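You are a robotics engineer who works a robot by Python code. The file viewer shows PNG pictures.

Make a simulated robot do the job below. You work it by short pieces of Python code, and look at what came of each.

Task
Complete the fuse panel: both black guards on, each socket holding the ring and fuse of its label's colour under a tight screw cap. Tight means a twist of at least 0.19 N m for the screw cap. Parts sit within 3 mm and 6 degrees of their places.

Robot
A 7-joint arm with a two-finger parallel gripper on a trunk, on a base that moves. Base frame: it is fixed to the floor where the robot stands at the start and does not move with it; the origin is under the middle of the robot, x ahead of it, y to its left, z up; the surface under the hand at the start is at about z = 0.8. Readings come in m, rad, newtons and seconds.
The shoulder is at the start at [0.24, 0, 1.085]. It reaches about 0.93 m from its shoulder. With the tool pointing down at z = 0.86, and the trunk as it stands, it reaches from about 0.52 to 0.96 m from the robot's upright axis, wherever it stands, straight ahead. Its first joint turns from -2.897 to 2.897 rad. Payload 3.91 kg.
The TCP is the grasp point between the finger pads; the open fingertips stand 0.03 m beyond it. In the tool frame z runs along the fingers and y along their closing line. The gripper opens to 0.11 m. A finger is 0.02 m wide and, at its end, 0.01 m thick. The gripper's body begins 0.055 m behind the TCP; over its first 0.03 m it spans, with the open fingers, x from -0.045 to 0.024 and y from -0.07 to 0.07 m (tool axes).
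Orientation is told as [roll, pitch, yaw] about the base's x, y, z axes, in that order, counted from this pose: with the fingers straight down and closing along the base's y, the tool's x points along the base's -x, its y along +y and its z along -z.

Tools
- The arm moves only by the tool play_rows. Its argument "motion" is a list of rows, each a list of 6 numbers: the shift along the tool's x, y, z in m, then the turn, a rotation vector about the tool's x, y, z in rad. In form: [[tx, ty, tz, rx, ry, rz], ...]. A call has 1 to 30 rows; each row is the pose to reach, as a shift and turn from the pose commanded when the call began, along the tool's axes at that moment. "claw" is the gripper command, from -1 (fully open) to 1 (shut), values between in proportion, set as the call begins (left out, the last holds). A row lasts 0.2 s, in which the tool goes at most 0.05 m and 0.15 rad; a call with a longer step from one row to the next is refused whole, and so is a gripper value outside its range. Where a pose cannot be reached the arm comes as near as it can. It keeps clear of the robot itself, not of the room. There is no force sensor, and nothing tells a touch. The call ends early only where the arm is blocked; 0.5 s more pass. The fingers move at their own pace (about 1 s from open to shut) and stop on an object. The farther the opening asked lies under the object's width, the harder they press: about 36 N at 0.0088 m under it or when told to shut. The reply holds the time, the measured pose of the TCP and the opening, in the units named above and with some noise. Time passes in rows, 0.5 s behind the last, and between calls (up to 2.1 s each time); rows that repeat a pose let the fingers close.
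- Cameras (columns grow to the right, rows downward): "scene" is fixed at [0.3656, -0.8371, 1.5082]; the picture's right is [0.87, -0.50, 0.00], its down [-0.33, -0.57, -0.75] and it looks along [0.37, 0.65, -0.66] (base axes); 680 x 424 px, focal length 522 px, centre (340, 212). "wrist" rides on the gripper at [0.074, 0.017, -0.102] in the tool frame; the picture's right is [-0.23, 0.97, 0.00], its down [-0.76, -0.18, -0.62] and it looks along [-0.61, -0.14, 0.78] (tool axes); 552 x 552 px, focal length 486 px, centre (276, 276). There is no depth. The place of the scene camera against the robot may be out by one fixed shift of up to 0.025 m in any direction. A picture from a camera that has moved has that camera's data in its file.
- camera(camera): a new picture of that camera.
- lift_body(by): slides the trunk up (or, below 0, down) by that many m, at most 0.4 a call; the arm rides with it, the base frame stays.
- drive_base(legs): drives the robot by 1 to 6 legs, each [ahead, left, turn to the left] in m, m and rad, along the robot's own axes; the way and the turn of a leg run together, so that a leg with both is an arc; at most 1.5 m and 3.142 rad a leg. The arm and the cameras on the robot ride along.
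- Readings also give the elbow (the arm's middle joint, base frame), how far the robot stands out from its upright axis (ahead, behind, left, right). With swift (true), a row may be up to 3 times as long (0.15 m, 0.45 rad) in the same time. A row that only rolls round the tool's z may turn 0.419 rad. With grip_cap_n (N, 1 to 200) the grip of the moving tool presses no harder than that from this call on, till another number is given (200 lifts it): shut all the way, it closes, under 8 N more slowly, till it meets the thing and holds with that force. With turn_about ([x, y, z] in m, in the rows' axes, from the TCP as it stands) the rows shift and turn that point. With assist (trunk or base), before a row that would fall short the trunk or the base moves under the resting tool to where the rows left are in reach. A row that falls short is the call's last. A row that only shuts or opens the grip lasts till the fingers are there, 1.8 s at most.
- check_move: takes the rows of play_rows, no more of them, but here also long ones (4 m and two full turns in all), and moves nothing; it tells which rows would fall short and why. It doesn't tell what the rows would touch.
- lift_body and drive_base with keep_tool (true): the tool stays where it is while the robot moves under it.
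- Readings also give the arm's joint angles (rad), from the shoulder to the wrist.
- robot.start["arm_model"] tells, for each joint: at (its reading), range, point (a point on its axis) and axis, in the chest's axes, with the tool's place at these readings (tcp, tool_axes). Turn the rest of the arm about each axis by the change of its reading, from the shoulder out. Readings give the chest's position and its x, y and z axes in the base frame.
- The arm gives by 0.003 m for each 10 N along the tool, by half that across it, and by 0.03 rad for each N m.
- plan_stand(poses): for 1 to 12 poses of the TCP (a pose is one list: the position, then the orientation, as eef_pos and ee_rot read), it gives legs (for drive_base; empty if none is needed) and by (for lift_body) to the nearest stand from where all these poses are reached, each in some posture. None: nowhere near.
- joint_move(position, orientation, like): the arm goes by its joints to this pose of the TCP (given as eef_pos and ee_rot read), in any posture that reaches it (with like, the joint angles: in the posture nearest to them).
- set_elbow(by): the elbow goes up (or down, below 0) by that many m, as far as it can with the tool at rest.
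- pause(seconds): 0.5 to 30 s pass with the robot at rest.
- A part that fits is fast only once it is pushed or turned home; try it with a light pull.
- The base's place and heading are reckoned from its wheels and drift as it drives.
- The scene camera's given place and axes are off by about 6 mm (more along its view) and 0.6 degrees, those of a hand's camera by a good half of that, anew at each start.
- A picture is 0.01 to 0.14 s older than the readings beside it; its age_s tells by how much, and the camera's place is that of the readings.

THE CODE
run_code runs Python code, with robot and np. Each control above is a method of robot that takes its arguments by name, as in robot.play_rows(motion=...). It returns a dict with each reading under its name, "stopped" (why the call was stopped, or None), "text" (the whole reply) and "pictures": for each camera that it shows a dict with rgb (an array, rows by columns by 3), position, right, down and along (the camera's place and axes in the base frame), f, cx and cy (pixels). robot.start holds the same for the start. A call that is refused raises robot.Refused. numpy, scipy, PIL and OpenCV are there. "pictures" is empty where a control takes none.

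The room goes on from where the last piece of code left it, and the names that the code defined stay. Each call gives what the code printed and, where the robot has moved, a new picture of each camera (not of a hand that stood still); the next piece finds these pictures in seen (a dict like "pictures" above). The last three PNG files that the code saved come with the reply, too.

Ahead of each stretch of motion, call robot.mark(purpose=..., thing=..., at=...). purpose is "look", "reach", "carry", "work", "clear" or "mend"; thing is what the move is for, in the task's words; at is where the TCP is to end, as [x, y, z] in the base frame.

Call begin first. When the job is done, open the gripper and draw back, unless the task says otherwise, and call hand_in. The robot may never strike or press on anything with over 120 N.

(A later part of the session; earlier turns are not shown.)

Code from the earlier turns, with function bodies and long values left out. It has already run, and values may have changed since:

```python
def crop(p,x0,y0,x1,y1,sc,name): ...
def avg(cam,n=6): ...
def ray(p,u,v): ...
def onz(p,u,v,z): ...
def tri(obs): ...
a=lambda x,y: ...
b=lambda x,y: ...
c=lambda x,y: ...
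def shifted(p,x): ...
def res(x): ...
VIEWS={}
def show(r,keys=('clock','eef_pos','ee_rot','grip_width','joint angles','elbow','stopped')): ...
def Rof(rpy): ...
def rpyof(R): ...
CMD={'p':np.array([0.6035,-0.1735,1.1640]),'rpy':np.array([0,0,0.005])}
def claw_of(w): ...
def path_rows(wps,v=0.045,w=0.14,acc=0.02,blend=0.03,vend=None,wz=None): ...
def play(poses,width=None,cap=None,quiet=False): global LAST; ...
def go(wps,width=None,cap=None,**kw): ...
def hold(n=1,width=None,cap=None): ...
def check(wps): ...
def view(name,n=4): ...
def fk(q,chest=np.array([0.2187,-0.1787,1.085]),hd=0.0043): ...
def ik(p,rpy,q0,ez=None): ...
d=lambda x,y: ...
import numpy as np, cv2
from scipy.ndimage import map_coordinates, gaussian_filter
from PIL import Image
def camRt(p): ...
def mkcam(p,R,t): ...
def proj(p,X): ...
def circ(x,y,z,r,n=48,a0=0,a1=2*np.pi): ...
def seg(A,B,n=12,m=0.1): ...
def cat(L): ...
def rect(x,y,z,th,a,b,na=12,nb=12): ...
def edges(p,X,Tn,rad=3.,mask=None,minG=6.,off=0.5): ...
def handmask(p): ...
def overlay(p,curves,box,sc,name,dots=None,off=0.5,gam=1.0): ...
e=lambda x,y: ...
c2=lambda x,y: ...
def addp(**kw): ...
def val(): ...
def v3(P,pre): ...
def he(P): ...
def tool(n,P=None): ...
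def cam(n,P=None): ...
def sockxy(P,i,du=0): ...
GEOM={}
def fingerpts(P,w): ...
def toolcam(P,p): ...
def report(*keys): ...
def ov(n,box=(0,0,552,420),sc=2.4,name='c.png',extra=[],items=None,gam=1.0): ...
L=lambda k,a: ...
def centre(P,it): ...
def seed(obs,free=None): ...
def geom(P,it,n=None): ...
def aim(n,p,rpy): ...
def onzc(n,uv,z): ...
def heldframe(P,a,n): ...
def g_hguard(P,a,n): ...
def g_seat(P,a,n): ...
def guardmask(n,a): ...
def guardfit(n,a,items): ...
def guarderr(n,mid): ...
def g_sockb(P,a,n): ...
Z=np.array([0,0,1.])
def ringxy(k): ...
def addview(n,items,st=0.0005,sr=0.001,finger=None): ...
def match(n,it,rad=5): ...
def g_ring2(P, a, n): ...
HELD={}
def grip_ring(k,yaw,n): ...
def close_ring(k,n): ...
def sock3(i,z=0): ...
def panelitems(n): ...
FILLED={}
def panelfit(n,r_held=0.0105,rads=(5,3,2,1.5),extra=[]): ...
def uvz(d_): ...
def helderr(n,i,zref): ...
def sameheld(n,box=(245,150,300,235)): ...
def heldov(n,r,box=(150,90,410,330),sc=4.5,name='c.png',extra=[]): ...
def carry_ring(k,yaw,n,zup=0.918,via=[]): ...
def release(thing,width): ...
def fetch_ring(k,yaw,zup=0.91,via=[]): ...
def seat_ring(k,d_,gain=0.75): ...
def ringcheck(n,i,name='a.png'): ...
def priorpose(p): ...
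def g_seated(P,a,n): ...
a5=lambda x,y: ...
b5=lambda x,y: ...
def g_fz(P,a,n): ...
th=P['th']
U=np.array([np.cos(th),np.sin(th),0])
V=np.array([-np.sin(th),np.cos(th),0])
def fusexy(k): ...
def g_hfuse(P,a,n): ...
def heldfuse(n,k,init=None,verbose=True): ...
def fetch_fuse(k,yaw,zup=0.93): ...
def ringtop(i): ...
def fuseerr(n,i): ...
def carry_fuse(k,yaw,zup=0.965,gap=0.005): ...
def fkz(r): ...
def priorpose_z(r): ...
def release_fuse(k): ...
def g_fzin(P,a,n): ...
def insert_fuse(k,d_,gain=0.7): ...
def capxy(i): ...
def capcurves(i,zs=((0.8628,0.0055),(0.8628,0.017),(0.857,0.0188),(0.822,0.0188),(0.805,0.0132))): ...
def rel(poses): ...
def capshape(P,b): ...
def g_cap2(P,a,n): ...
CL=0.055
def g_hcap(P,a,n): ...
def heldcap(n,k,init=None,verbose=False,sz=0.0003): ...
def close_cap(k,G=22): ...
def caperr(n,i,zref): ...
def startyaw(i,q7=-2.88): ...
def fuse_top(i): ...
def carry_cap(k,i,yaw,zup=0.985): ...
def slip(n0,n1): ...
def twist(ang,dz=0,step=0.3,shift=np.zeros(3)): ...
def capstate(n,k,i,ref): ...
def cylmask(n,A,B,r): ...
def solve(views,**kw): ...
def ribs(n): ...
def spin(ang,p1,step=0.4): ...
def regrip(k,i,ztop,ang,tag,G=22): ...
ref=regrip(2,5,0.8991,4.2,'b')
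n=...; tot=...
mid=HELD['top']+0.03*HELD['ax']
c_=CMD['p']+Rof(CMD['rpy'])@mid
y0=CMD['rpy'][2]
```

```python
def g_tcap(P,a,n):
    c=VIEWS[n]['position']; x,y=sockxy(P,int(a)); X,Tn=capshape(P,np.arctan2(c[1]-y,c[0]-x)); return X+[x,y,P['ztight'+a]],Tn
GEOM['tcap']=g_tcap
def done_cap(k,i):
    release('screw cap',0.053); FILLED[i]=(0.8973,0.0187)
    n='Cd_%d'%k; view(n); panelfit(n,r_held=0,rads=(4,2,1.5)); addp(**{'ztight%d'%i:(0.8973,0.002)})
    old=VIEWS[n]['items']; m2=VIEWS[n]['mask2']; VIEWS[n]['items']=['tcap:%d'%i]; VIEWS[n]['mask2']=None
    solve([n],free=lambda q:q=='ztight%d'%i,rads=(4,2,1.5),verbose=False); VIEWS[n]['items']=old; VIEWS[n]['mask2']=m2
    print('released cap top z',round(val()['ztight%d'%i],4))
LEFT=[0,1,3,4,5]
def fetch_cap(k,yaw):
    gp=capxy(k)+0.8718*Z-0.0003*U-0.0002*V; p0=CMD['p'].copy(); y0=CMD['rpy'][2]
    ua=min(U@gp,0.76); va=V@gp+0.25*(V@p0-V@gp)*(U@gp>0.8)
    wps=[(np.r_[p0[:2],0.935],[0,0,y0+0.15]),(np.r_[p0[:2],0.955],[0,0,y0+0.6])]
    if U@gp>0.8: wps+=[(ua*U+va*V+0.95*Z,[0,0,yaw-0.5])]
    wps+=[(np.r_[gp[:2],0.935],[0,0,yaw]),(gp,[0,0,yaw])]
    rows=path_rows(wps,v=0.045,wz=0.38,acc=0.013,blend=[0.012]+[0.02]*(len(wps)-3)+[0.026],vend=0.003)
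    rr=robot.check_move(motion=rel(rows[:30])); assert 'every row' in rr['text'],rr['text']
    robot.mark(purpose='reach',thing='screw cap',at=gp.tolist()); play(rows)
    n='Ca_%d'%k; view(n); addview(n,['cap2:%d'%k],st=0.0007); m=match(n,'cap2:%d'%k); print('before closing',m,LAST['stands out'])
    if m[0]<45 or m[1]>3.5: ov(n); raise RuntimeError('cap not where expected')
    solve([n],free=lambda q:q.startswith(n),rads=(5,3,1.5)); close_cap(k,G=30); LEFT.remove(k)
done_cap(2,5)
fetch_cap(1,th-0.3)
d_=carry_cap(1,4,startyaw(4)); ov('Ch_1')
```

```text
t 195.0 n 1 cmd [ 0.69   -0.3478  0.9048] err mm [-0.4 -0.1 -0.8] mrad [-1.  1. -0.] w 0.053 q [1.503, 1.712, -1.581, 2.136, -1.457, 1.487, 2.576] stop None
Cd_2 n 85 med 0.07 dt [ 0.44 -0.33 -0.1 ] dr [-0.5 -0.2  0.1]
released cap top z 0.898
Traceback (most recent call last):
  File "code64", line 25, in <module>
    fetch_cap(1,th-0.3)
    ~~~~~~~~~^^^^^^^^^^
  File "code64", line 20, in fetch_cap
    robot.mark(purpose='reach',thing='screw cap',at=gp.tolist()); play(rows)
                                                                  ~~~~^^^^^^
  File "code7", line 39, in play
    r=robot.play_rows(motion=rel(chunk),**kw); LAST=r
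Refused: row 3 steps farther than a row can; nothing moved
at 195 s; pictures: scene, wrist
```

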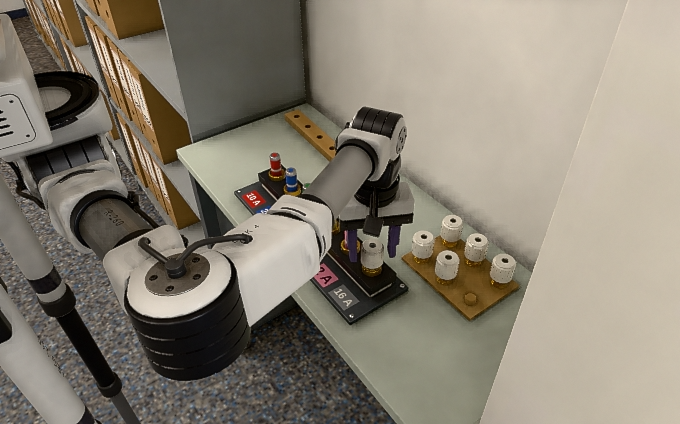

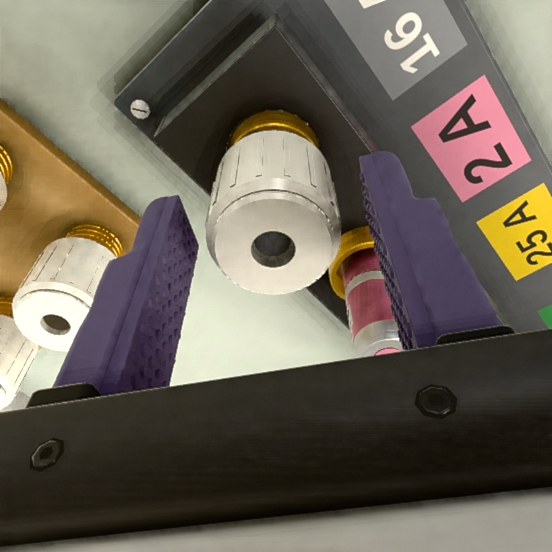

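```python
def fetch_cap(k,yaw):
    gp=capxy(k)+0.8718*Z-0.0003*U-0.0002*V; p0=CMD['p'].copy(); y0=CMD['rpy'][2]; dy=yaw-y0
    f=lambda x:[0,0,y0+x*dy]
    wps=[(np.r_[p0[:2],0.95],f(min(0.3/abs(dy),0.12)))]
    if U@gp>0.8: wps+=[(0.775*U+(V@gp+0.25*(V@p0-V@gp))*V+0.95*Z,f(0.8))]
    wps+=[(np.r_[gp[:2],0.935],f(1)),(gp,f(1))]
    rows=path_rows(wps,v=0.045,w=0.148,acc=0.013,blend=[0.015]+[0.02]*(len(wps)-3)+[0.026],vend=0.003); print(len(rows),'rows')
    rr=robot.check_move(motion=rel(rows[:30])); assert 'every row' in rr['text'],rr['text']
    robot.mark(purpose='reach',thing='screw cap',at=gp.tolist()); play(rows)
    n='Ca_%d'%k; view(n); addview(n,['cap2:%d'%k],st=0.0007); m=match(n,'cap2:%d'%k); print('before closing',m,LAST['stands out'])
    if m[0]<45 or m[1]>3.5: ov(n); raise RuntimeError('cap not where expected')
    solve([n],free=lambda q:q.startswith(n),rads=(5,3,1.5)); close_cap(k,G=30); LEFT.remove(k)
fetch_cap(1,-1.75)
d_=carry_cap(1,4,startyaw(4)); ov('Ch_1')
```

```text
28 rows
t 200.9 n 28 cmd [ 0.8038 -0.4064  0.8718] err mm [-0.4 -0.5  0.1] mrad [-2.  0.  0.] w 0.053 q [1.278, 1.532, -1.564, 1.667, -1.609, 1.583, -0.998] stop None
before closing (80, 0.99) [0.784, 0.34, 0.34, 0.397]
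Ca_1 n 80 med 0.13 dt [0.79 0.33 0.75] dr [ 0.1 -0.2 -0. ]
t 202.3 n 1 cmd [ 0.8038 -0.4064  0.8718] err mm [ 0.1  0.2 -0.5] mrad [-2.  0.  0.] w 0.035 q [1.278, 1.532, -1.562, 1.667, -1.609, 1.583, -0.998] stop None
held top [ 0.53 -0.01  9.42] axis mrad [-0.9 -1.2] foot [ 0.48 -0.08 64.42]
t 207.2 n 23 cmd [ 0.6849 -0.2883  0.9621] err mm [ 0.2  0.6 -0.6] mrad [-1.  0. -2.] w 0.0349 q [1.393, 1.614, -1.358, 2.194, -1.408, 1.717, -2.873] stop None
Ch_1 n 55 med 0.1 dt [ 0.01 -0.73 -0.25] dr [-0.5 -0.1 -0.4]
held top [ 0.29 -0.1   9.76] axis mrad [4.5 0.5] foot [ 0.54 -0.07 64.76]
fuse - socket [ 0.51 -0.08]
foot - ref (u,v,z) mm [ 0.13 -0.91  1.13] top z 0.9508  tool-cmd [ 0.   -0.93 -1.52] axis [-5.41 -0.22] yaw lag mrad -2.0
at 207 s; pictures: scene, wrist, c.png
```

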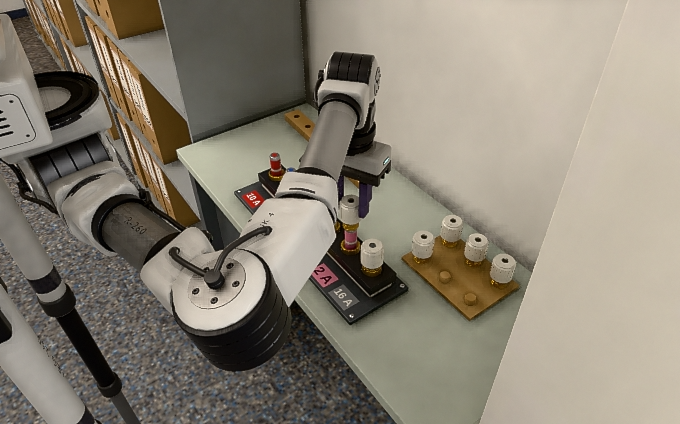

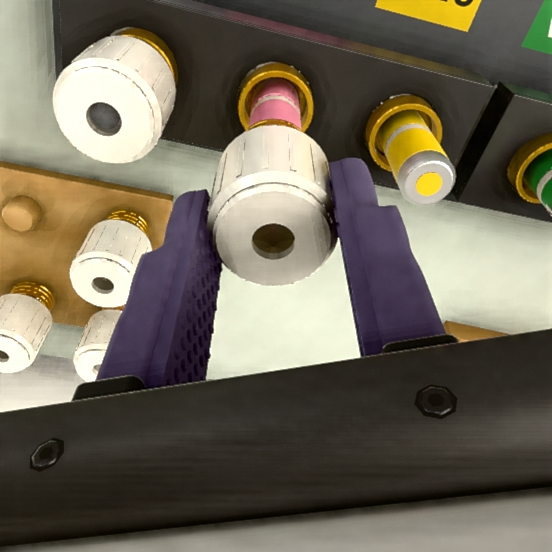

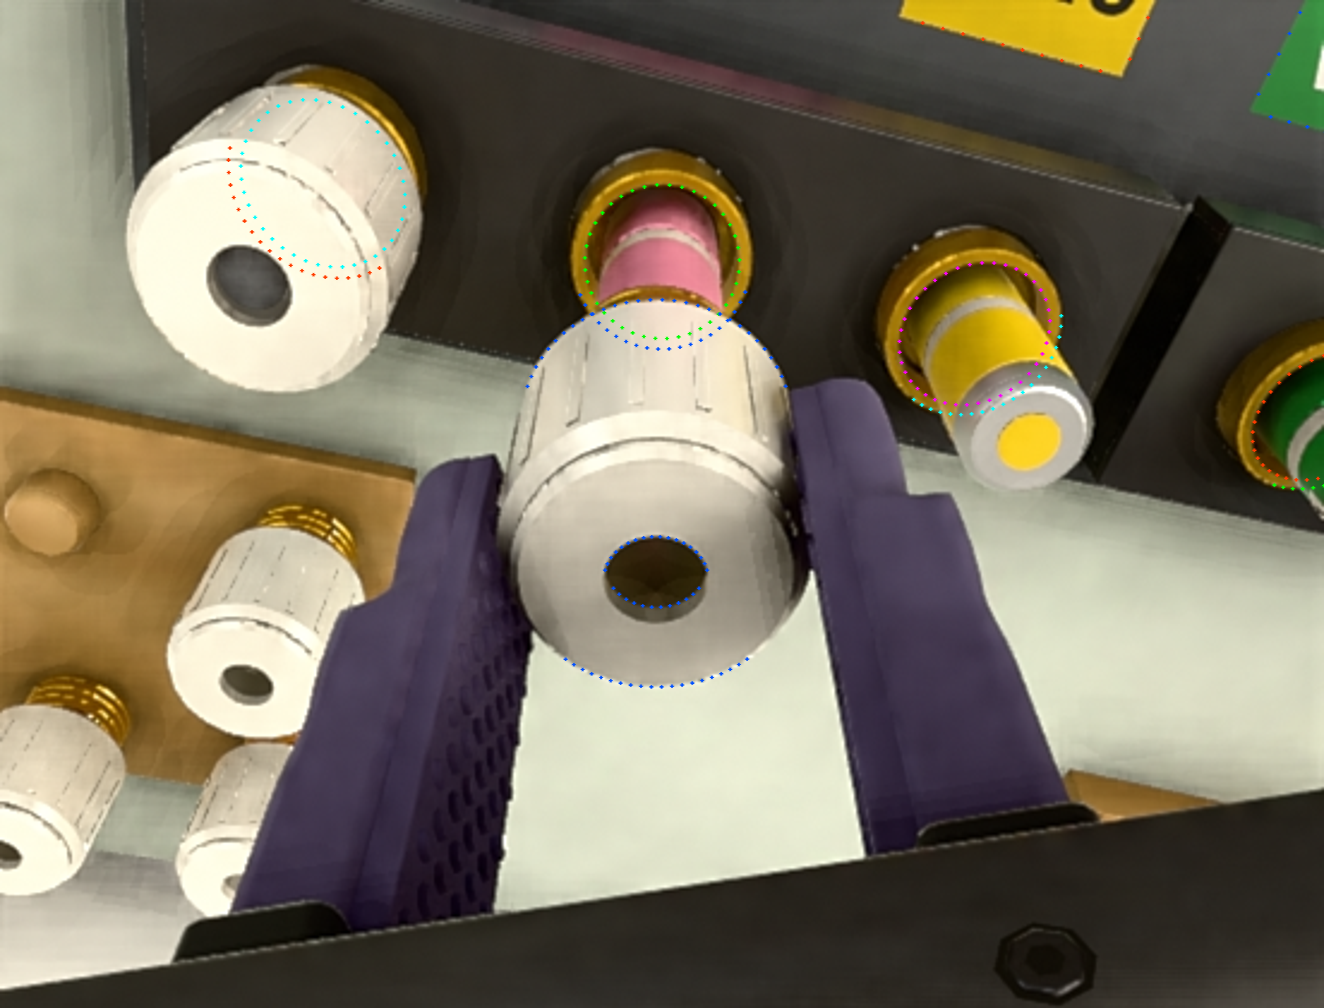

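```python
def set_cap(k,i,d_):
    P=val(); tgt=0.4*(fuse_top(i)-sock3(i)); p0=CMD['p']-0.6*np.r_[(d_-tgt)[:2],0]; o_=CMD['rpy'].copy(); z0=CMD['p'][2]; z1=P['zc']+0.0035+HELD['bot'][2]
    robot.mark(purpose='carry',thing='screw cap',at=[p0[0],p0[1],0.9057+HELD['top'][2]])
    play([np.r_[p0[:2],z,o_] for z in np.interp([0.02,0.09,0.2,0.42,0.68,0.9,1],[0,1],[z0,z1])])
    n='Ci_%d'%k; view(n); panelfit(n,r_held=0.0187); heldcap(n,k); d_=caperr(n,i,P['zc'])
    if d_[2]>0.005: ov(n); raise RuntimeError('cap hung on the fuse')
    p0=p0-0.8*np.r_[d_[:2],0]; z2=0.9057+HELD['top'][2]-0.0035
    play([np.r_[p0[:2],z,o_] for z in np.interp([0.08,0.3,0.65,1],[0,1],[z1,z2])])
    n='Cs_%d'%k; view(n); panelfit(n,r_held=0.0187); heldcap(n,k); d_=caperr(n,i,P['zc'])
    if np.linalg.norm(d_[:2])>0.0012 or d_[2]>0.001: ov(n); raise RuntimeError('cap not on the thread')
    return n,d_
def ztop(d_): return val()['zc']+d_[2]+CL
def screw_cap(k,i,ref,d0):
    robot.mark(purpose='work',thing='screw cap',at=CMD['p'].tolist())
    a1=2.88-LAST['joint angles'][6]; twist(a1,dz=-0.0024); d_,s=capstate('Ct_%d'%k,k,i,ref); z1=ztop(d_)
    if abs(s[0])>2 or z1>ztop(d0)-0.0022: ov('Ct_%d'%k); raise RuntimeError('first stroke odd')
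    ref=regrip(k,i,z1,5.74,'a',G=30)
    twist(5.74,dz=-0.004); d_,s=capstate('Cu_%d'%k,k,i,ref); z2=ztop(d_)
    if abs(s[0])>2 or z2>z1-0.002: ov('Cu_%d'%k); raise RuntimeError('second stroke odd')
    ref=regrip(k,i,z2,5.74,'b',G=30)
    a3=TOTAL-a1-5.74; twist(a3,dz=-0.0036*a3/6.283-0.0006,step=0.28); n='Cv_%d'%k; d_,s=capstate(n,k,i,ref); tot=a1+5.74+a3; print('total',round(tot,2))
    for j in range(10):
        twist(0.2,dz=-0.0001); tot+=0.2; m='Cw_%d_%d'%(k,j); d_,s=capstate(m,k,i,n); n=m; print('total',round(tot,2))
        if abs(s[0])>9.0: break
    else: raise RuntimeError('not tight')
    ov(n,box=(100,60,450,330),sc=3,name='a.png')
TOTAL=14.6
ref,d0=set_cap(1,4,d_)
screw_cap(1,4,ref,d0)
```

```text
t 208.9 n 7 cmd [ 0.6849 -0.2878  0.9196] err mm [ 0.5  2.  -0.9] mrad [-1.  0. -2.] w 0.0349 q [1.398, 1.566, -1.454, 2.217, -1.504, 1.667, -2.868] stop None
Ci_1 n 39 med 0.07 dt [-0.07 -0.52  0.03] dr [-0.2  0.1  0.1]
held top [ 0.28 -0.11  9.8 ] axis mrad [4.6 0.7] foot [ 0.53 -0.07 64.8 ]
foot - ref (u,v,z) mm [0.41 0.92 2.66] top z 0.909  tool-cmd [ 0.18  0.47 -0.8 ] axis [-4.79 -1.7 ] yaw lag mrad -2.4
t 209.9 n 4 cmd [ 0.6846 -0.2885  0.912 ] err mm [-0.2  0.3  3.1] mrad [ 0.  1. -2.] w 0.0349 q [1.4, 1.562, -1.464, 2.215, -1.511, 1.663, -2.873] stop None
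Cs_1 n 41 med 0.06 dt [-0.13 -0.   -0.1 ] dr [-0.1 -0.1  0.1]
held top [ 0.29 -0.11  9.96] axis mrad [2.7 0.2] foot [ 0.43 -0.1  64.96]
foot - ref (u,v,z) mm [ 0.21  0.05 -0.97] top z 0.9053  tool-cmd [0.37 0.26 3.28] axis [-5.28 -0.31] yaw lag mrad -2.0
t 214.5 n 21 cmd [ 0.6844 -0.2885  0.9096] err mm [-0.6 -0.8  2. ] mrad [ 1. -0.  2.] w 0.0349 q [1.412, 1.773, -1.581, 2.22, -1.414, 1.442, 2.855] stop None
Ct_1 n 79 med 0.06 dt [0.34 0.11 0.59] dr [ 0.2  0.2 -0.1]
held top [ 0.63 -0.01  9.33] axis mrad [-0.6 -0.7] foot [ 0.59 -0.05 64.33]
foot - ref (u,v,z) mm [ 0.01  0.04 -3.72] top z 0.9026  tool-cmd [0.19 0.42 2.31] axis [-0.58  0.31] yaw lag mrad 2.2
rib shift deg, corr, corr at 0: (0.0, np.float64(0.96), np.float64(0.96))
t 215.2 n 1 cmd [ 0.6844 -0.2885  0.9096] err mm [-0.1  0.7 -0.9] mrad [ 1.  2. -1.] w 0.05 q [1.414, 1.772, -1.588, 2.222, -1.421, 1.436, 2.857] stop None
t 219.1 n 17 cmd [ 0.6838 -0.2886  0.9111] err mm [ 1.7  1.8 -1.6] mrad [-1. -1.  5.] w 0.05 q [1.405, 1.574, -1.478, 2.22, -1.511, 1.642, -2.864] stop None
t 220.2 n 1 cmd [ 0.6838 -0.2886  0.9111] err mm [ 1.8  1.7 -1.5] mrad [-1. -1. -3.] w 0.0353 q [1.405, 1.576, -1.478, 2.22, -1.511, 1.642, -2.859] stop None
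Cr_1a n 43 med 0.09 dt [ 0.13 -0.19  0.24] dr [-0.1  0.   0.2]
held top [ 0.13 -0.14  8.08] axis mrad [6.2 1.6] foot [ 0.47 -0.05 63.08]
foot - ref (u,v,z) mm [ 0.15  0.08 -4.39] top z 0.9019  tool-cmd [ 1.06  0.29 -1.1 ] axis [-6.34 -2.12] yaw lag mrad -2.9
t 224.8 n 21 cmd [ 0.6836 -0.2885  0.9071] err mm [ 0.4 -0.1  0.1] mrad [-1. -4. -2.] w 0.0353 q [1.414, 1.761, -1.581, 2.222, -1.424, 1.445, 2.861] stop None
Cu_1 n 69 med 0.09 dt [ 0.07 -0.26  0.06] dr [-0.4 -0.   1.2]
held top [ 0.44 -0.06  7.54] axis mrad [-0.5  0.3] foot [ 0.42 -0.04 62.54]
foot - ref (u,v,z) mm [ 0.06  0.11 -7.29] top z 0.899  tool-cmd [ 0.8   0.16 -0.53] axis [1.63 2.64] yaw lag mrad -1.3
rib shift deg, corr, corr at 0: (0.0, np.float64(0.98), np.float64(0.98))
t 225.5 n 1 cmd [ 0.6836 -0.2885  0.9071] err mm [ 0.7 -0.3 -1.9] mrad [ 3. -1. -3.] w 0.0503 q [1.415, 1.761, -1.583, 2.224, -1.428, 1.445, 2.861] stop None
t 229.3 n 17 cmd [ 0.6838 -0.2886  0.9075] err mm [ 0.1 -0.5 -0.5] mrad [4. 1. 1.] w 0.0503 q [1.408, 1.56, -1.496, 2.222, -1.529, 1.635, -2.866] stop None
t 230.3 n 1 cmd [ 0.6838 -0.2886  0.9075] err mm [ 0.1 -0.6 -0.5] mrad [4. 1. 1.] w 0.0351 q [1.408, 1.56, -1.496, 2.222, -1.529, 1.635, -2.866] stop None
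Cr_1b n 43 med 0.06 dt [-0.05 -0.66 -0.22] dr [-0.4 -0.1  0. ]
held top [-1.24 -0.14  7.86] axis mrad [ 5.6 -2.7] foot [-0.94 -0.29 62.86]
foot - ref (u,v,z) mm [ 0.34  0.05 -7.88] top z 0.8984  tool-cmd [-0.01 -0.46 -1.23] axis [-5.81 -0.44] yaw lag mrad 1.7
t 233.3 n 13 cmd [ 0.6858 -0.2878  0.9051] err mm [-0.3  1.3  0.5] mrad [ 2. -1. 13.] w 0.0351 q [1.405, 1.644, -1.527, 2.217, -1.485, 1.562, 0.229] stop None
Cv_1 n 32 med 0.17 dt [ 0.51 -0.38  0.06] dr [-0.  -0.4 -0.1]
held top [-2.27 -0.12  7.45] axis mrad [2.7 1.6] foot [-2.12 -0.04 62.45]
foot - ref (u,v,z) mm [-0.02 -0.15 -8.55] top z 0.8977  tool-cmd [0.28 0.14 0.06] axis [2.5  0.18] yaw lag mrad 11.7
rib shift deg, corr, corr at 0: (-2.5, np.float64(0.89), np.float64(0.47))
total 14.6
t 234.0 n 2 cmd [ 0.686  -0.2882  0.905 ] err mm [-0.7  1.2  0.6] mrad [-0.  1. 14.] w 0.0359 q [1.407, 1.655, -1.531, 2.218, -1.48, 1.553, 0.426] stop None
Cw_1_0 n 31 med 0.25 dt [ 0.62 -0.15  0.36] dr [ 0.1 -0.2 -0.2]
held top [-1.94 -0.1   7.43] axis mrad [2.2 0.1] foot [-1.82 -0.09 62.43]
foot - ref (u,v,z) mm [-0.12 -0.08 -8.57] top z 0.8977  tool-cmd [-0.09  0.18  0.13] axis [ 1.52 -0.57] yaw lag mrad 13.2
rib shift deg, corr, corr at 0: (11.25, np.float64(0.89), np.float64(-0.61))
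total 14.8
at 234 s; pictures: scene, wrist, a.png
```

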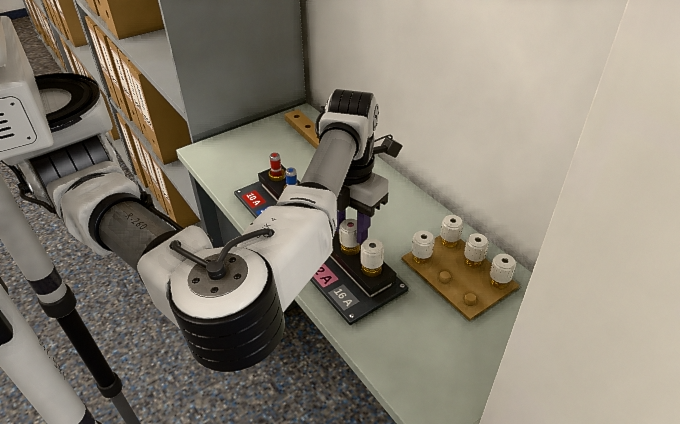

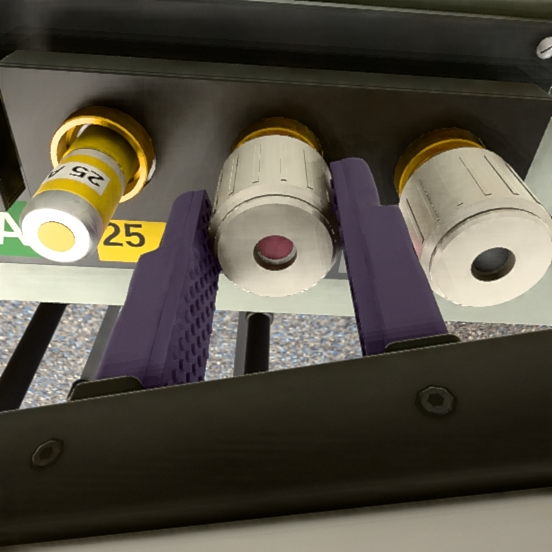

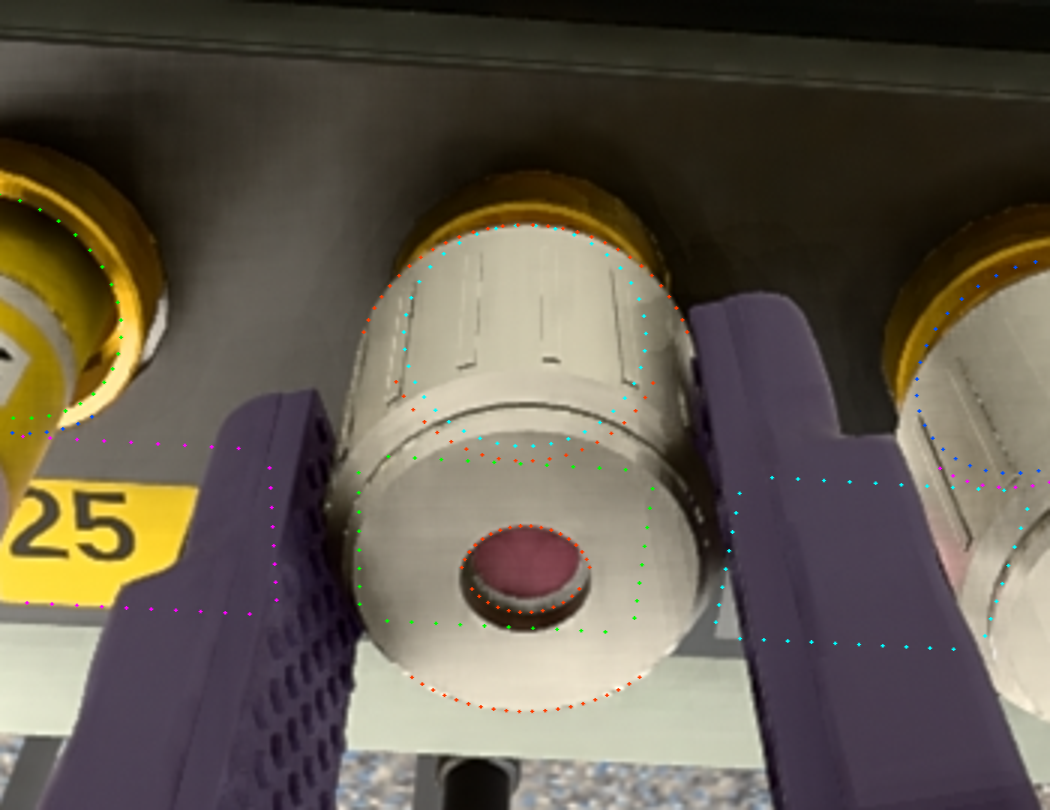

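```python
import io,contextlib
def brief(f,*a_,**k_):
    buf=io.StringIO()
    try:
        with contextlib.redirect_stdout(buf): out=f(*a_,**k_)
    except BaseException:
        print(buf.getvalue()); raise
    print('\n'.join(l for l in buf.getvalue().splitlines() if l.startswith(('foot','rib','total','released','before','fuse','no edges')) or 'stop None' not in l and l.startswith('t ')))
    return out
brief(done_cap,1,4)
brief(fetch_cap,0,-1.2)
d_=brief(carry_cap,0,3,startyaw(3)); ov('Ch_0',name='b.png',sc=2)
assert np.linalg.norm(d_[:2])<0.0025
ref,d0=brief(set_cap,0,3,d_)
brief(screw_cap,0,3,ref,d0); print(LAST['clock'],LAST['joint angles'])
```

```text
released cap top z 0.8981
before closing (80, 0.78) [0.779, 0.34, 0.34, 0.394]
fuse - socket [-0.89 -0.56]
foot - ref (u,v,z) mm [-0.87 -0.68  2.26] top z 0.952  tool-cmd [-0.36 -0.53 -0.38] axis [-3.43  1.37] yaw lag mrad 2.2
foot - ref (u,v,z) mm [-0.34 -0.65  2.78] top z 0.9091  tool-cmd [-0.07 -0.68 -0.59] axis [-5.61 -0.74] yaw lag mrad 1.9
foot - ref (u,v,z) mm [ 0.25  0.12 -1.24] top z 0.9051  tool-cmd [ 0.32 -0.3   2.97] axis [-6.56 -2.69] yaw lag mrad 2.6
foot - ref (u,v,z) mm [ 0.01 -0.04 -3.72] top z 0.9026  tool-cmd [ 0.01 -0.32  2.26] axis [-0.36 -0.69] yaw lag mrad 1.2
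rib shift deg, corr, corr at 0: (0.0, np.float64(0.96), np.float64(0.96))
foot - ref (u,v,z) mm [ 0.15  0.09 -4.33] top z 0.902  tool-cmd [ 0.4  -0.29 -0.72] axis [-5.07 -1.04] yaw lag mrad -0.8
foot - ref (u,v,z) mm [ 0.06 -0.01 -6.7 ] top z 0.8996  tool-cmd [ 0.31 -0.26  0.28] axis [1.18 2.58] yaw lag mrad -0.8
rib shift deg, corr, corr at 0: (0.0, np.float64(0.96), np.float64(0.96))
foot - ref (u,v,z) mm [ 0.28  0.16 -7.52] top z 0.8988  tool-cmd [ 0.74  0.14 -0.52] axis [-2.38 -1.67] yaw lag mrad 0.7
foot - ref (u,v,z) mm [-0.15 -0.14 -8.45] top z 0.8978  tool-cmd [ 0.54  0.15 -0.31] axis [-1.99 -1.01] yaw lag mrad 7.9
rib shift deg, corr, corr at 0: (-3.5, np.float64(0.9), np.float64(0.22))
total 14.6
foot - ref (u,v,z) mm [-0.29 -0.25 -8.61] top z 0.8977  tool-cmd [-0.06 -0.29 -0.22] axis [1.21 0.01] yaw lag mrad 9.7
rib shift deg, corr, corr at 0: (-11.25, np.float64(0.9), np.float64(-0.7))
total 14.8
271.4 [1.295, 1.756, -1.55, 2.281, -1.415, 1.466, 0.415]
at 271 s; pictures: scene, wrist, b.png, a.png
```

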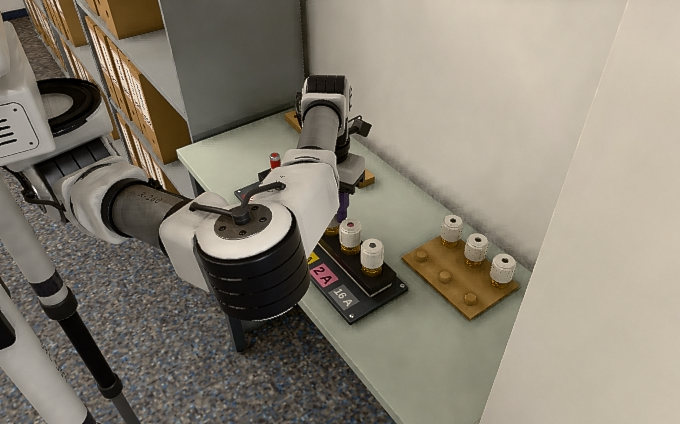

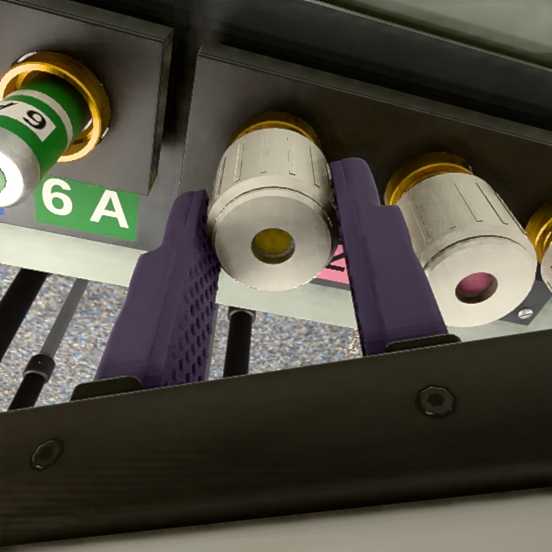

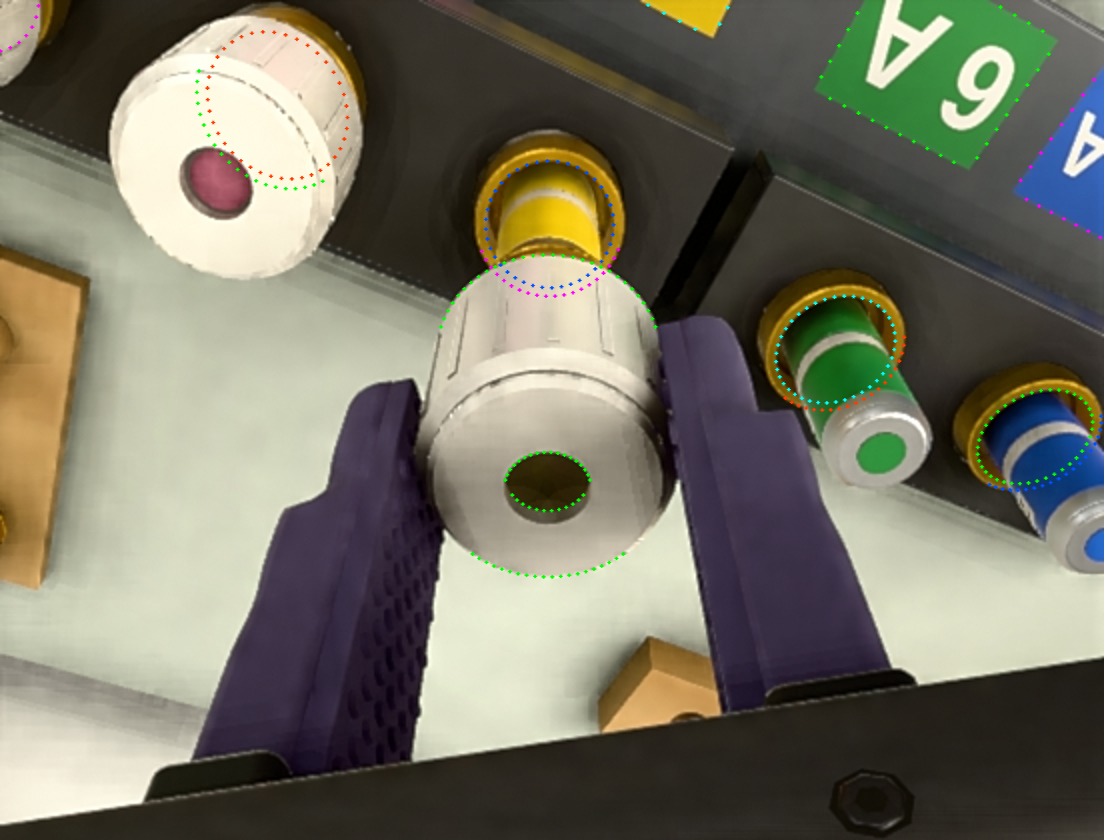

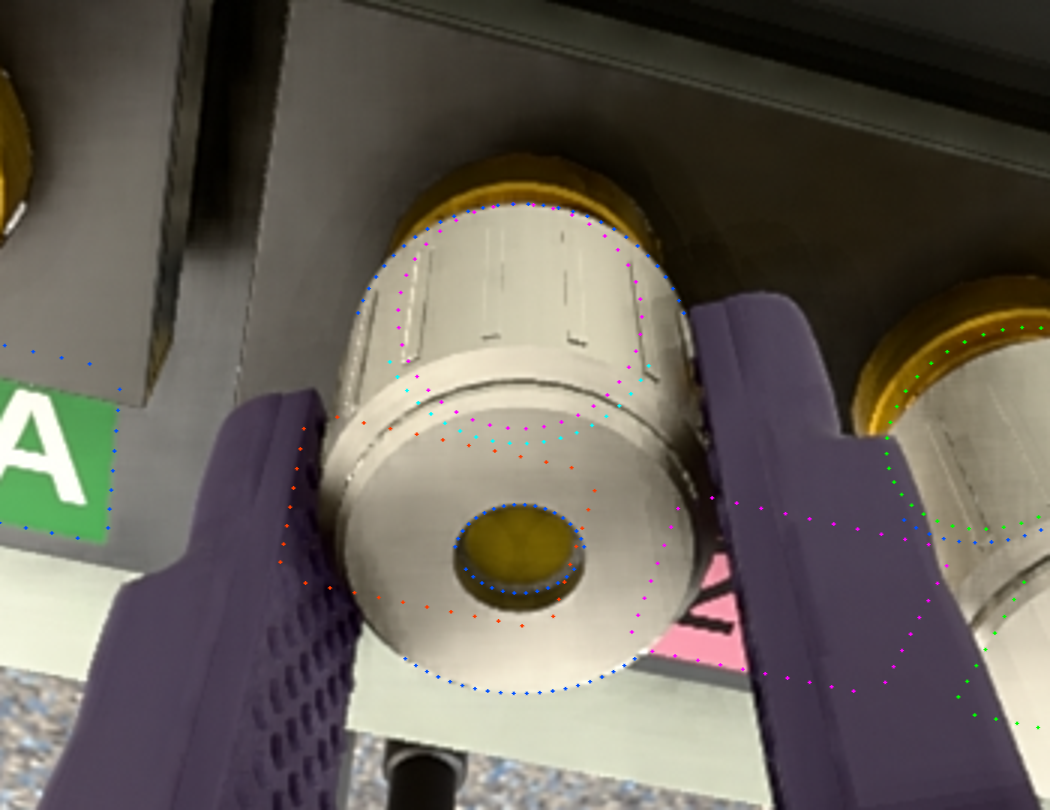

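```python
brief(done_cap,0,3)
brief(fetch_cap,5,-0.35)
d_=brief(carry_cap,5,2,startyaw(2)); ov('Ch_5',name='b.png',sc=2)
assert np.linalg.norm(d_[:2])<0.0025
ref,d0=brief(set_cap,5,2,d_)
brief(screw_cap,5,2,ref,d0); print(LAST['clock'],LAST['joint angles'])
```

```text
released cap top z 0.898
before closing (80, 1.72) [0.847, 0.34, 0.34, 0.365]
fuse - socket [0.51 0.02]
foot - ref (u,v,z) mm [1.01 0.88 0.27] top z 0.95  tool-cmd [ 1.06  0.53 -2.46] axis [-5.51  4.65] yaw lag mrad -3.1
foot - ref (u,v,z) mm [-0.17  0.1   2.75] top z 0.909  tool-cmd [ 0.25  0.41 -0.7 ] axis [-4.16  2.1 ] yaw lag mrad -3.3
foot - ref (u,v,z) mm [ 0.24  0.2  -0.86] top z 0.9054  tool-cmd [0.35 0.77 3.21] axis [-2.2  -2.55] yaw lag mrad -1.8
foot - ref (u,v,z) mm [ 0.1   0.08 -3.68] top z 0.9026  tool-cmd [0.18 0.65 2.48] axis [-0.94 -0.93] yaw lag mrad 5.4
rib shift deg, corr, corr at 0: (0.25, np.float64(0.96), np.float64(0.96))
foot - ref (u,v,z) mm [ 0.15  0.11 -3.93] top z 0.9024  tool-cmd [ 0.16 -0.37 -0.65] axis [-2.37 -3.03] yaw lag mrad -4.6
foot - ref (u,v,z) mm [ 0.06  0.13 -7.04] top z 0.8993  tool-cmd [ 0.1  -0.46  0.09] axis [-0.73 -0.28] yaw lag mrad -1.0
rib shift deg, corr, corr at 0: (0.0, np.float64(0.97), np.float64(0.97))
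foot - ref (u,v,z) mm [ 0.2   0.2  -7.36] top z 0.8989  tool-cmd [ 0.34 -0.06 -1.25] axis [-3.1  -2.97] yaw lag mrad -0.4
foot - ref (u,v,z) mm [ 0.03 -0.1  -8.3 ] top z 0.898  tool-cmd [ 0.65  0.07 -0.43] axis [2.5  1.79] yaw lag mrad 10.2
rib shift deg, corr, corr at 0: (-3.25, np.float64(0.9), np.float64(0.28))
total 14.6
foot - ref (u,v,z) mm [ 0.1  -0.16 -8.4 ] top z 0.8979  tool-cmd [ 0.78  0.12 -0.36] axis [ 2.22 -0.15] yaw lag mrad 12.1
rib shift deg, corr, corr at 0: (11.0, np.float64(0.93), np.float64(-0.66))
total 14.8
307.9 [1.098, 1.716, -1.552, 2.313, -1.45, 1.489, 0.422]
at 308 s; pictures: scene, wrist, b.png, a.png
```

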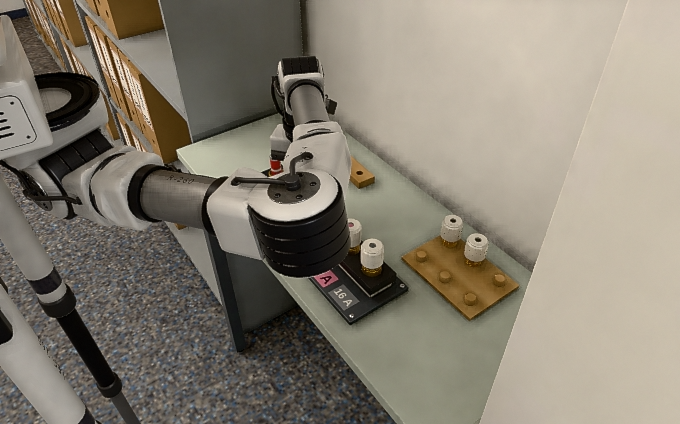

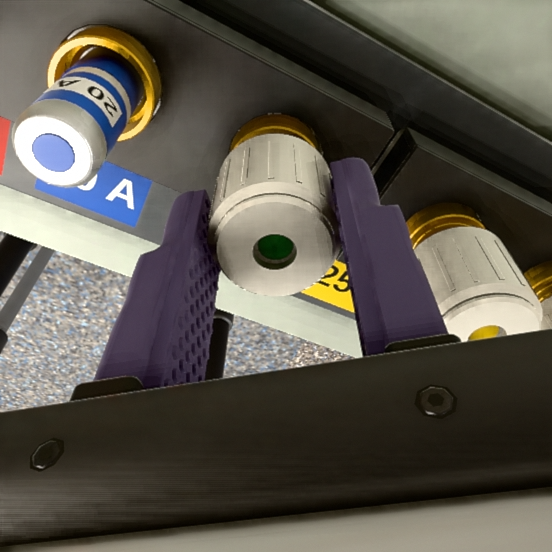

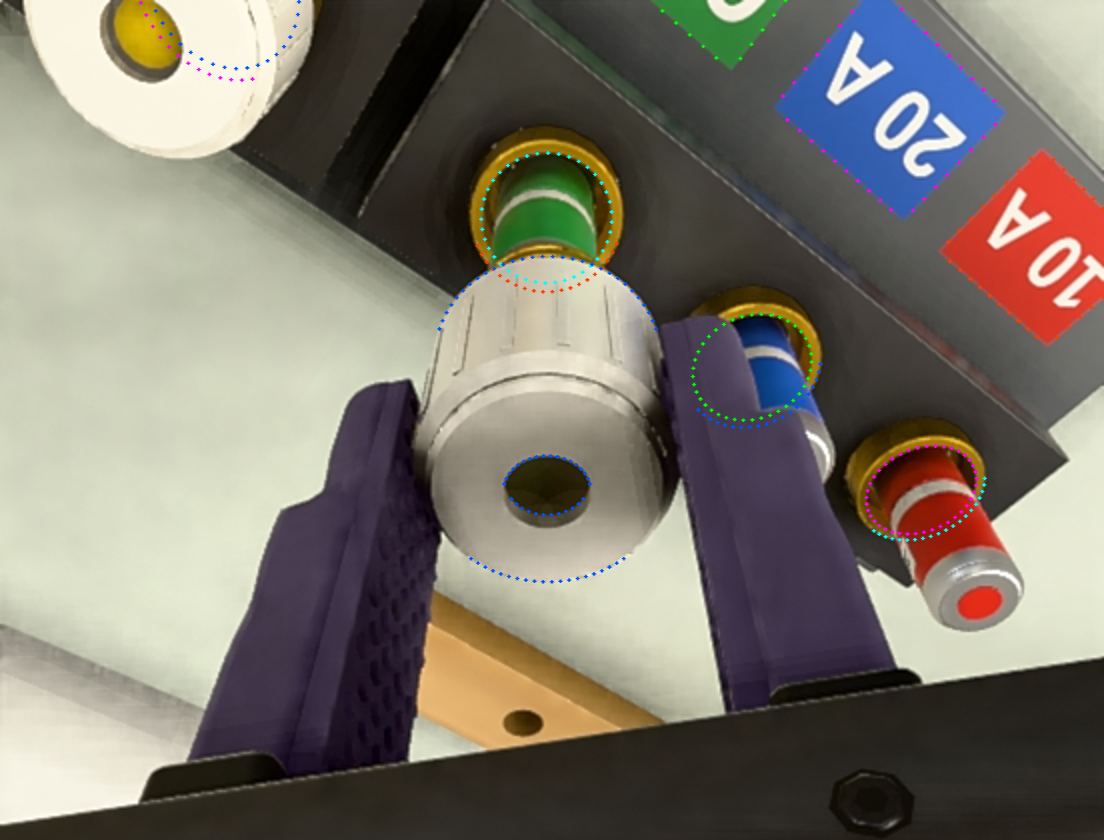

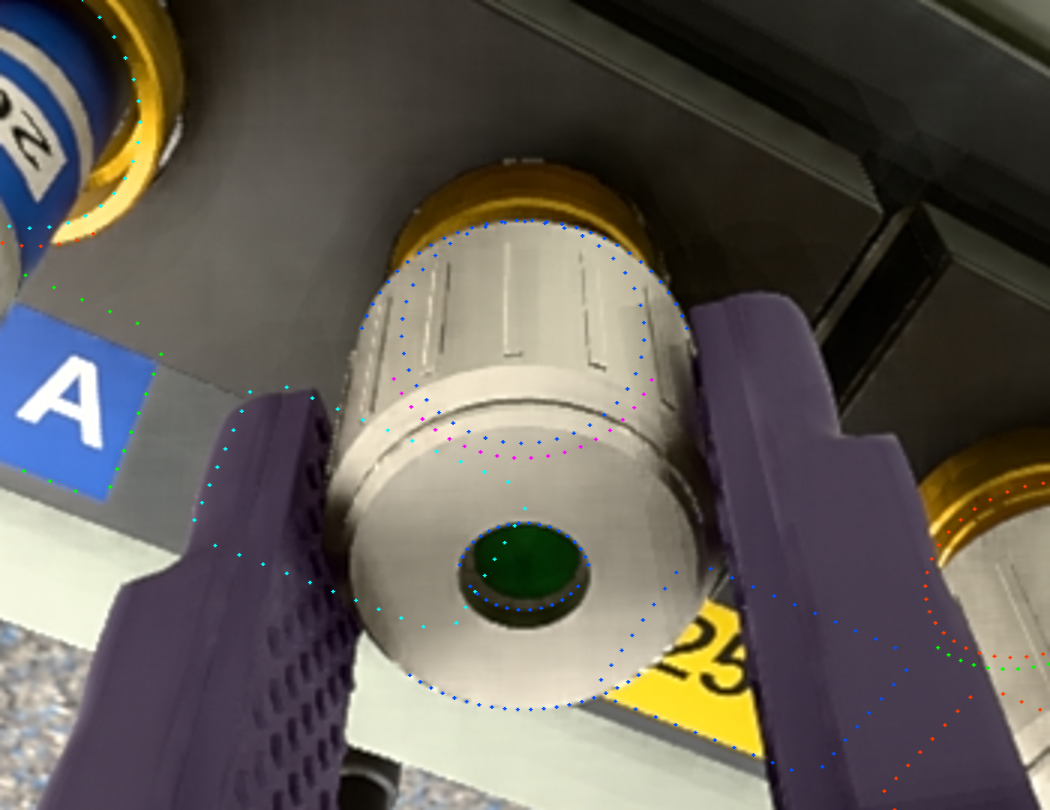

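```python
def carry_cap(k,i,yaw,zup=0.988):
    c_=0.5*(fuse_top(i)+sock3(i,0.8947)); tp=c_+0.0045*Z-Rof([0,0,yaw])@HELD['bot']
    robot.mark(purpose='carry',thing='screw cap',at=tp.tolist())
    p0=CMD['p'].copy(); o0=CMD['rpy'].copy()
    go([(np.r_[p0[:2],0.915],o0),(np.r_[p0[:2],zup],o0),(np.r_[tp[:2],zup],[0,0,yaw]),(tp,[0,0,yaw])],v=0.045,w=0.148,acc=0.011,blend=[0.001,0.04,0.014],vend=0.003)
    n='Ch_%d'%k; view(n); panelfit(n,r_held=0.0187); heldcap(n,k); print('fuse - socket',uvz(fuse_top(i)-sock3(i))[:2]); return caperr(n,i,0.8947)
brief(done_cap,5,2)
brief(fetch_cap,4,-0.3)
d_=brief(carry_cap,4,1,startyaw(1)); ov('Ch_4',name='b.png',sc=2)
assert np.linalg.norm(d_[:2])<0.0025
ref,d0=brief(set_cap,4,1,d_)
brief(screw_cap,4,1,ref,d0); print(LAST['clock'],LAST['joint angles'])
```

```text
released cap top z 0.898
before closing (80, 2.14) [0.842, 0.34, 0.34, 0.364]
fuse - socket [-0.12 -0.65]
foot - ref (u,v,z) mm [ 1.21 -0.61  2.6 ] top z 0.9523  tool-cmd [ 1.36 -0.38 -1.44] axis [-8.53 -3.35] yaw lag mrad -0.3
foot - ref (u,v,z) mm [-1.31 -0.52  2.72] top z 0.909  tool-cmd [-0.52 -0.4  -0.75] axis [-6.7  -4.87] yaw lag mrad -0.6
foot - ref (u,v,z) mm [ 0.24  0.22 -1.39] top z 0.9049  tool-cmd [-0.12 -0.2   2.84] axis [-4.61 -3.97] yaw lag mrad 0.3
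foot - ref (u,v,z) mm [ 0.05  0.02 -3.73] top z 0.9026  tool-cmd [-0.33 -0.18  2.41] axis [-1.76 -3.64] yaw lag mrad 4.4
rib shift deg, corr, corr at 0: (0.25, np.float64(0.95), np.float64(0.95))
foot - ref (u,v,z) mm [ 0.1  -0.06 -4.04] top z 0.9023  tool-cmd [ 0.79  0.06 -0.05] axis [-5.29 -3.78] yaw lag mrad -3.2
foot - ref (u,v,z) mm [-0.03 -0.05 -6.7 ] top z 0.8996  tool-cmd [0.37 0.02 0.83] axis [1.42 0.9 ] yaw lag mrad -6.5
rib shift deg, corr, corr at 0: (0.0, np.float64(0.96), np.float64(0.96))
foot - ref (u,v,z) mm [ 0.1   0.03 -6.99] top z 0.8993  tool-cmd [ 0.3  -0.61 -0.61] axis [-1.45  0.48] yaw lag mrad -0.3
foot - ref (u,v,z) mm [-0.07 -0.17 -8.22] top z 0.8981  tool-cmd [ 0.2  -0.27 -0.13] axis [0.4  0.83] yaw lag mrad 18.4
rib shift deg, corr, corr at 0: (-2.75, np.float64(0.87), np.float64(0.34))
total 14.6
foot - ref (u,v,z) mm [-0.07 -0.15 -8.42] top z 0.8979  tool-cmd [ 0.26 -0.12  0.09] axis [3.17 1.13] yaw lag mrad 5.6
rib shift deg, corr, corr at 0: (9.75, np.float64(0.9), np.float64(-0.7))
total 14.8
344.6 [0.923, 1.695, -1.541, 2.302, -1.459, 1.511, 0.431]
at 345 s; pictures: scene, wrist, b.png, a.png
```

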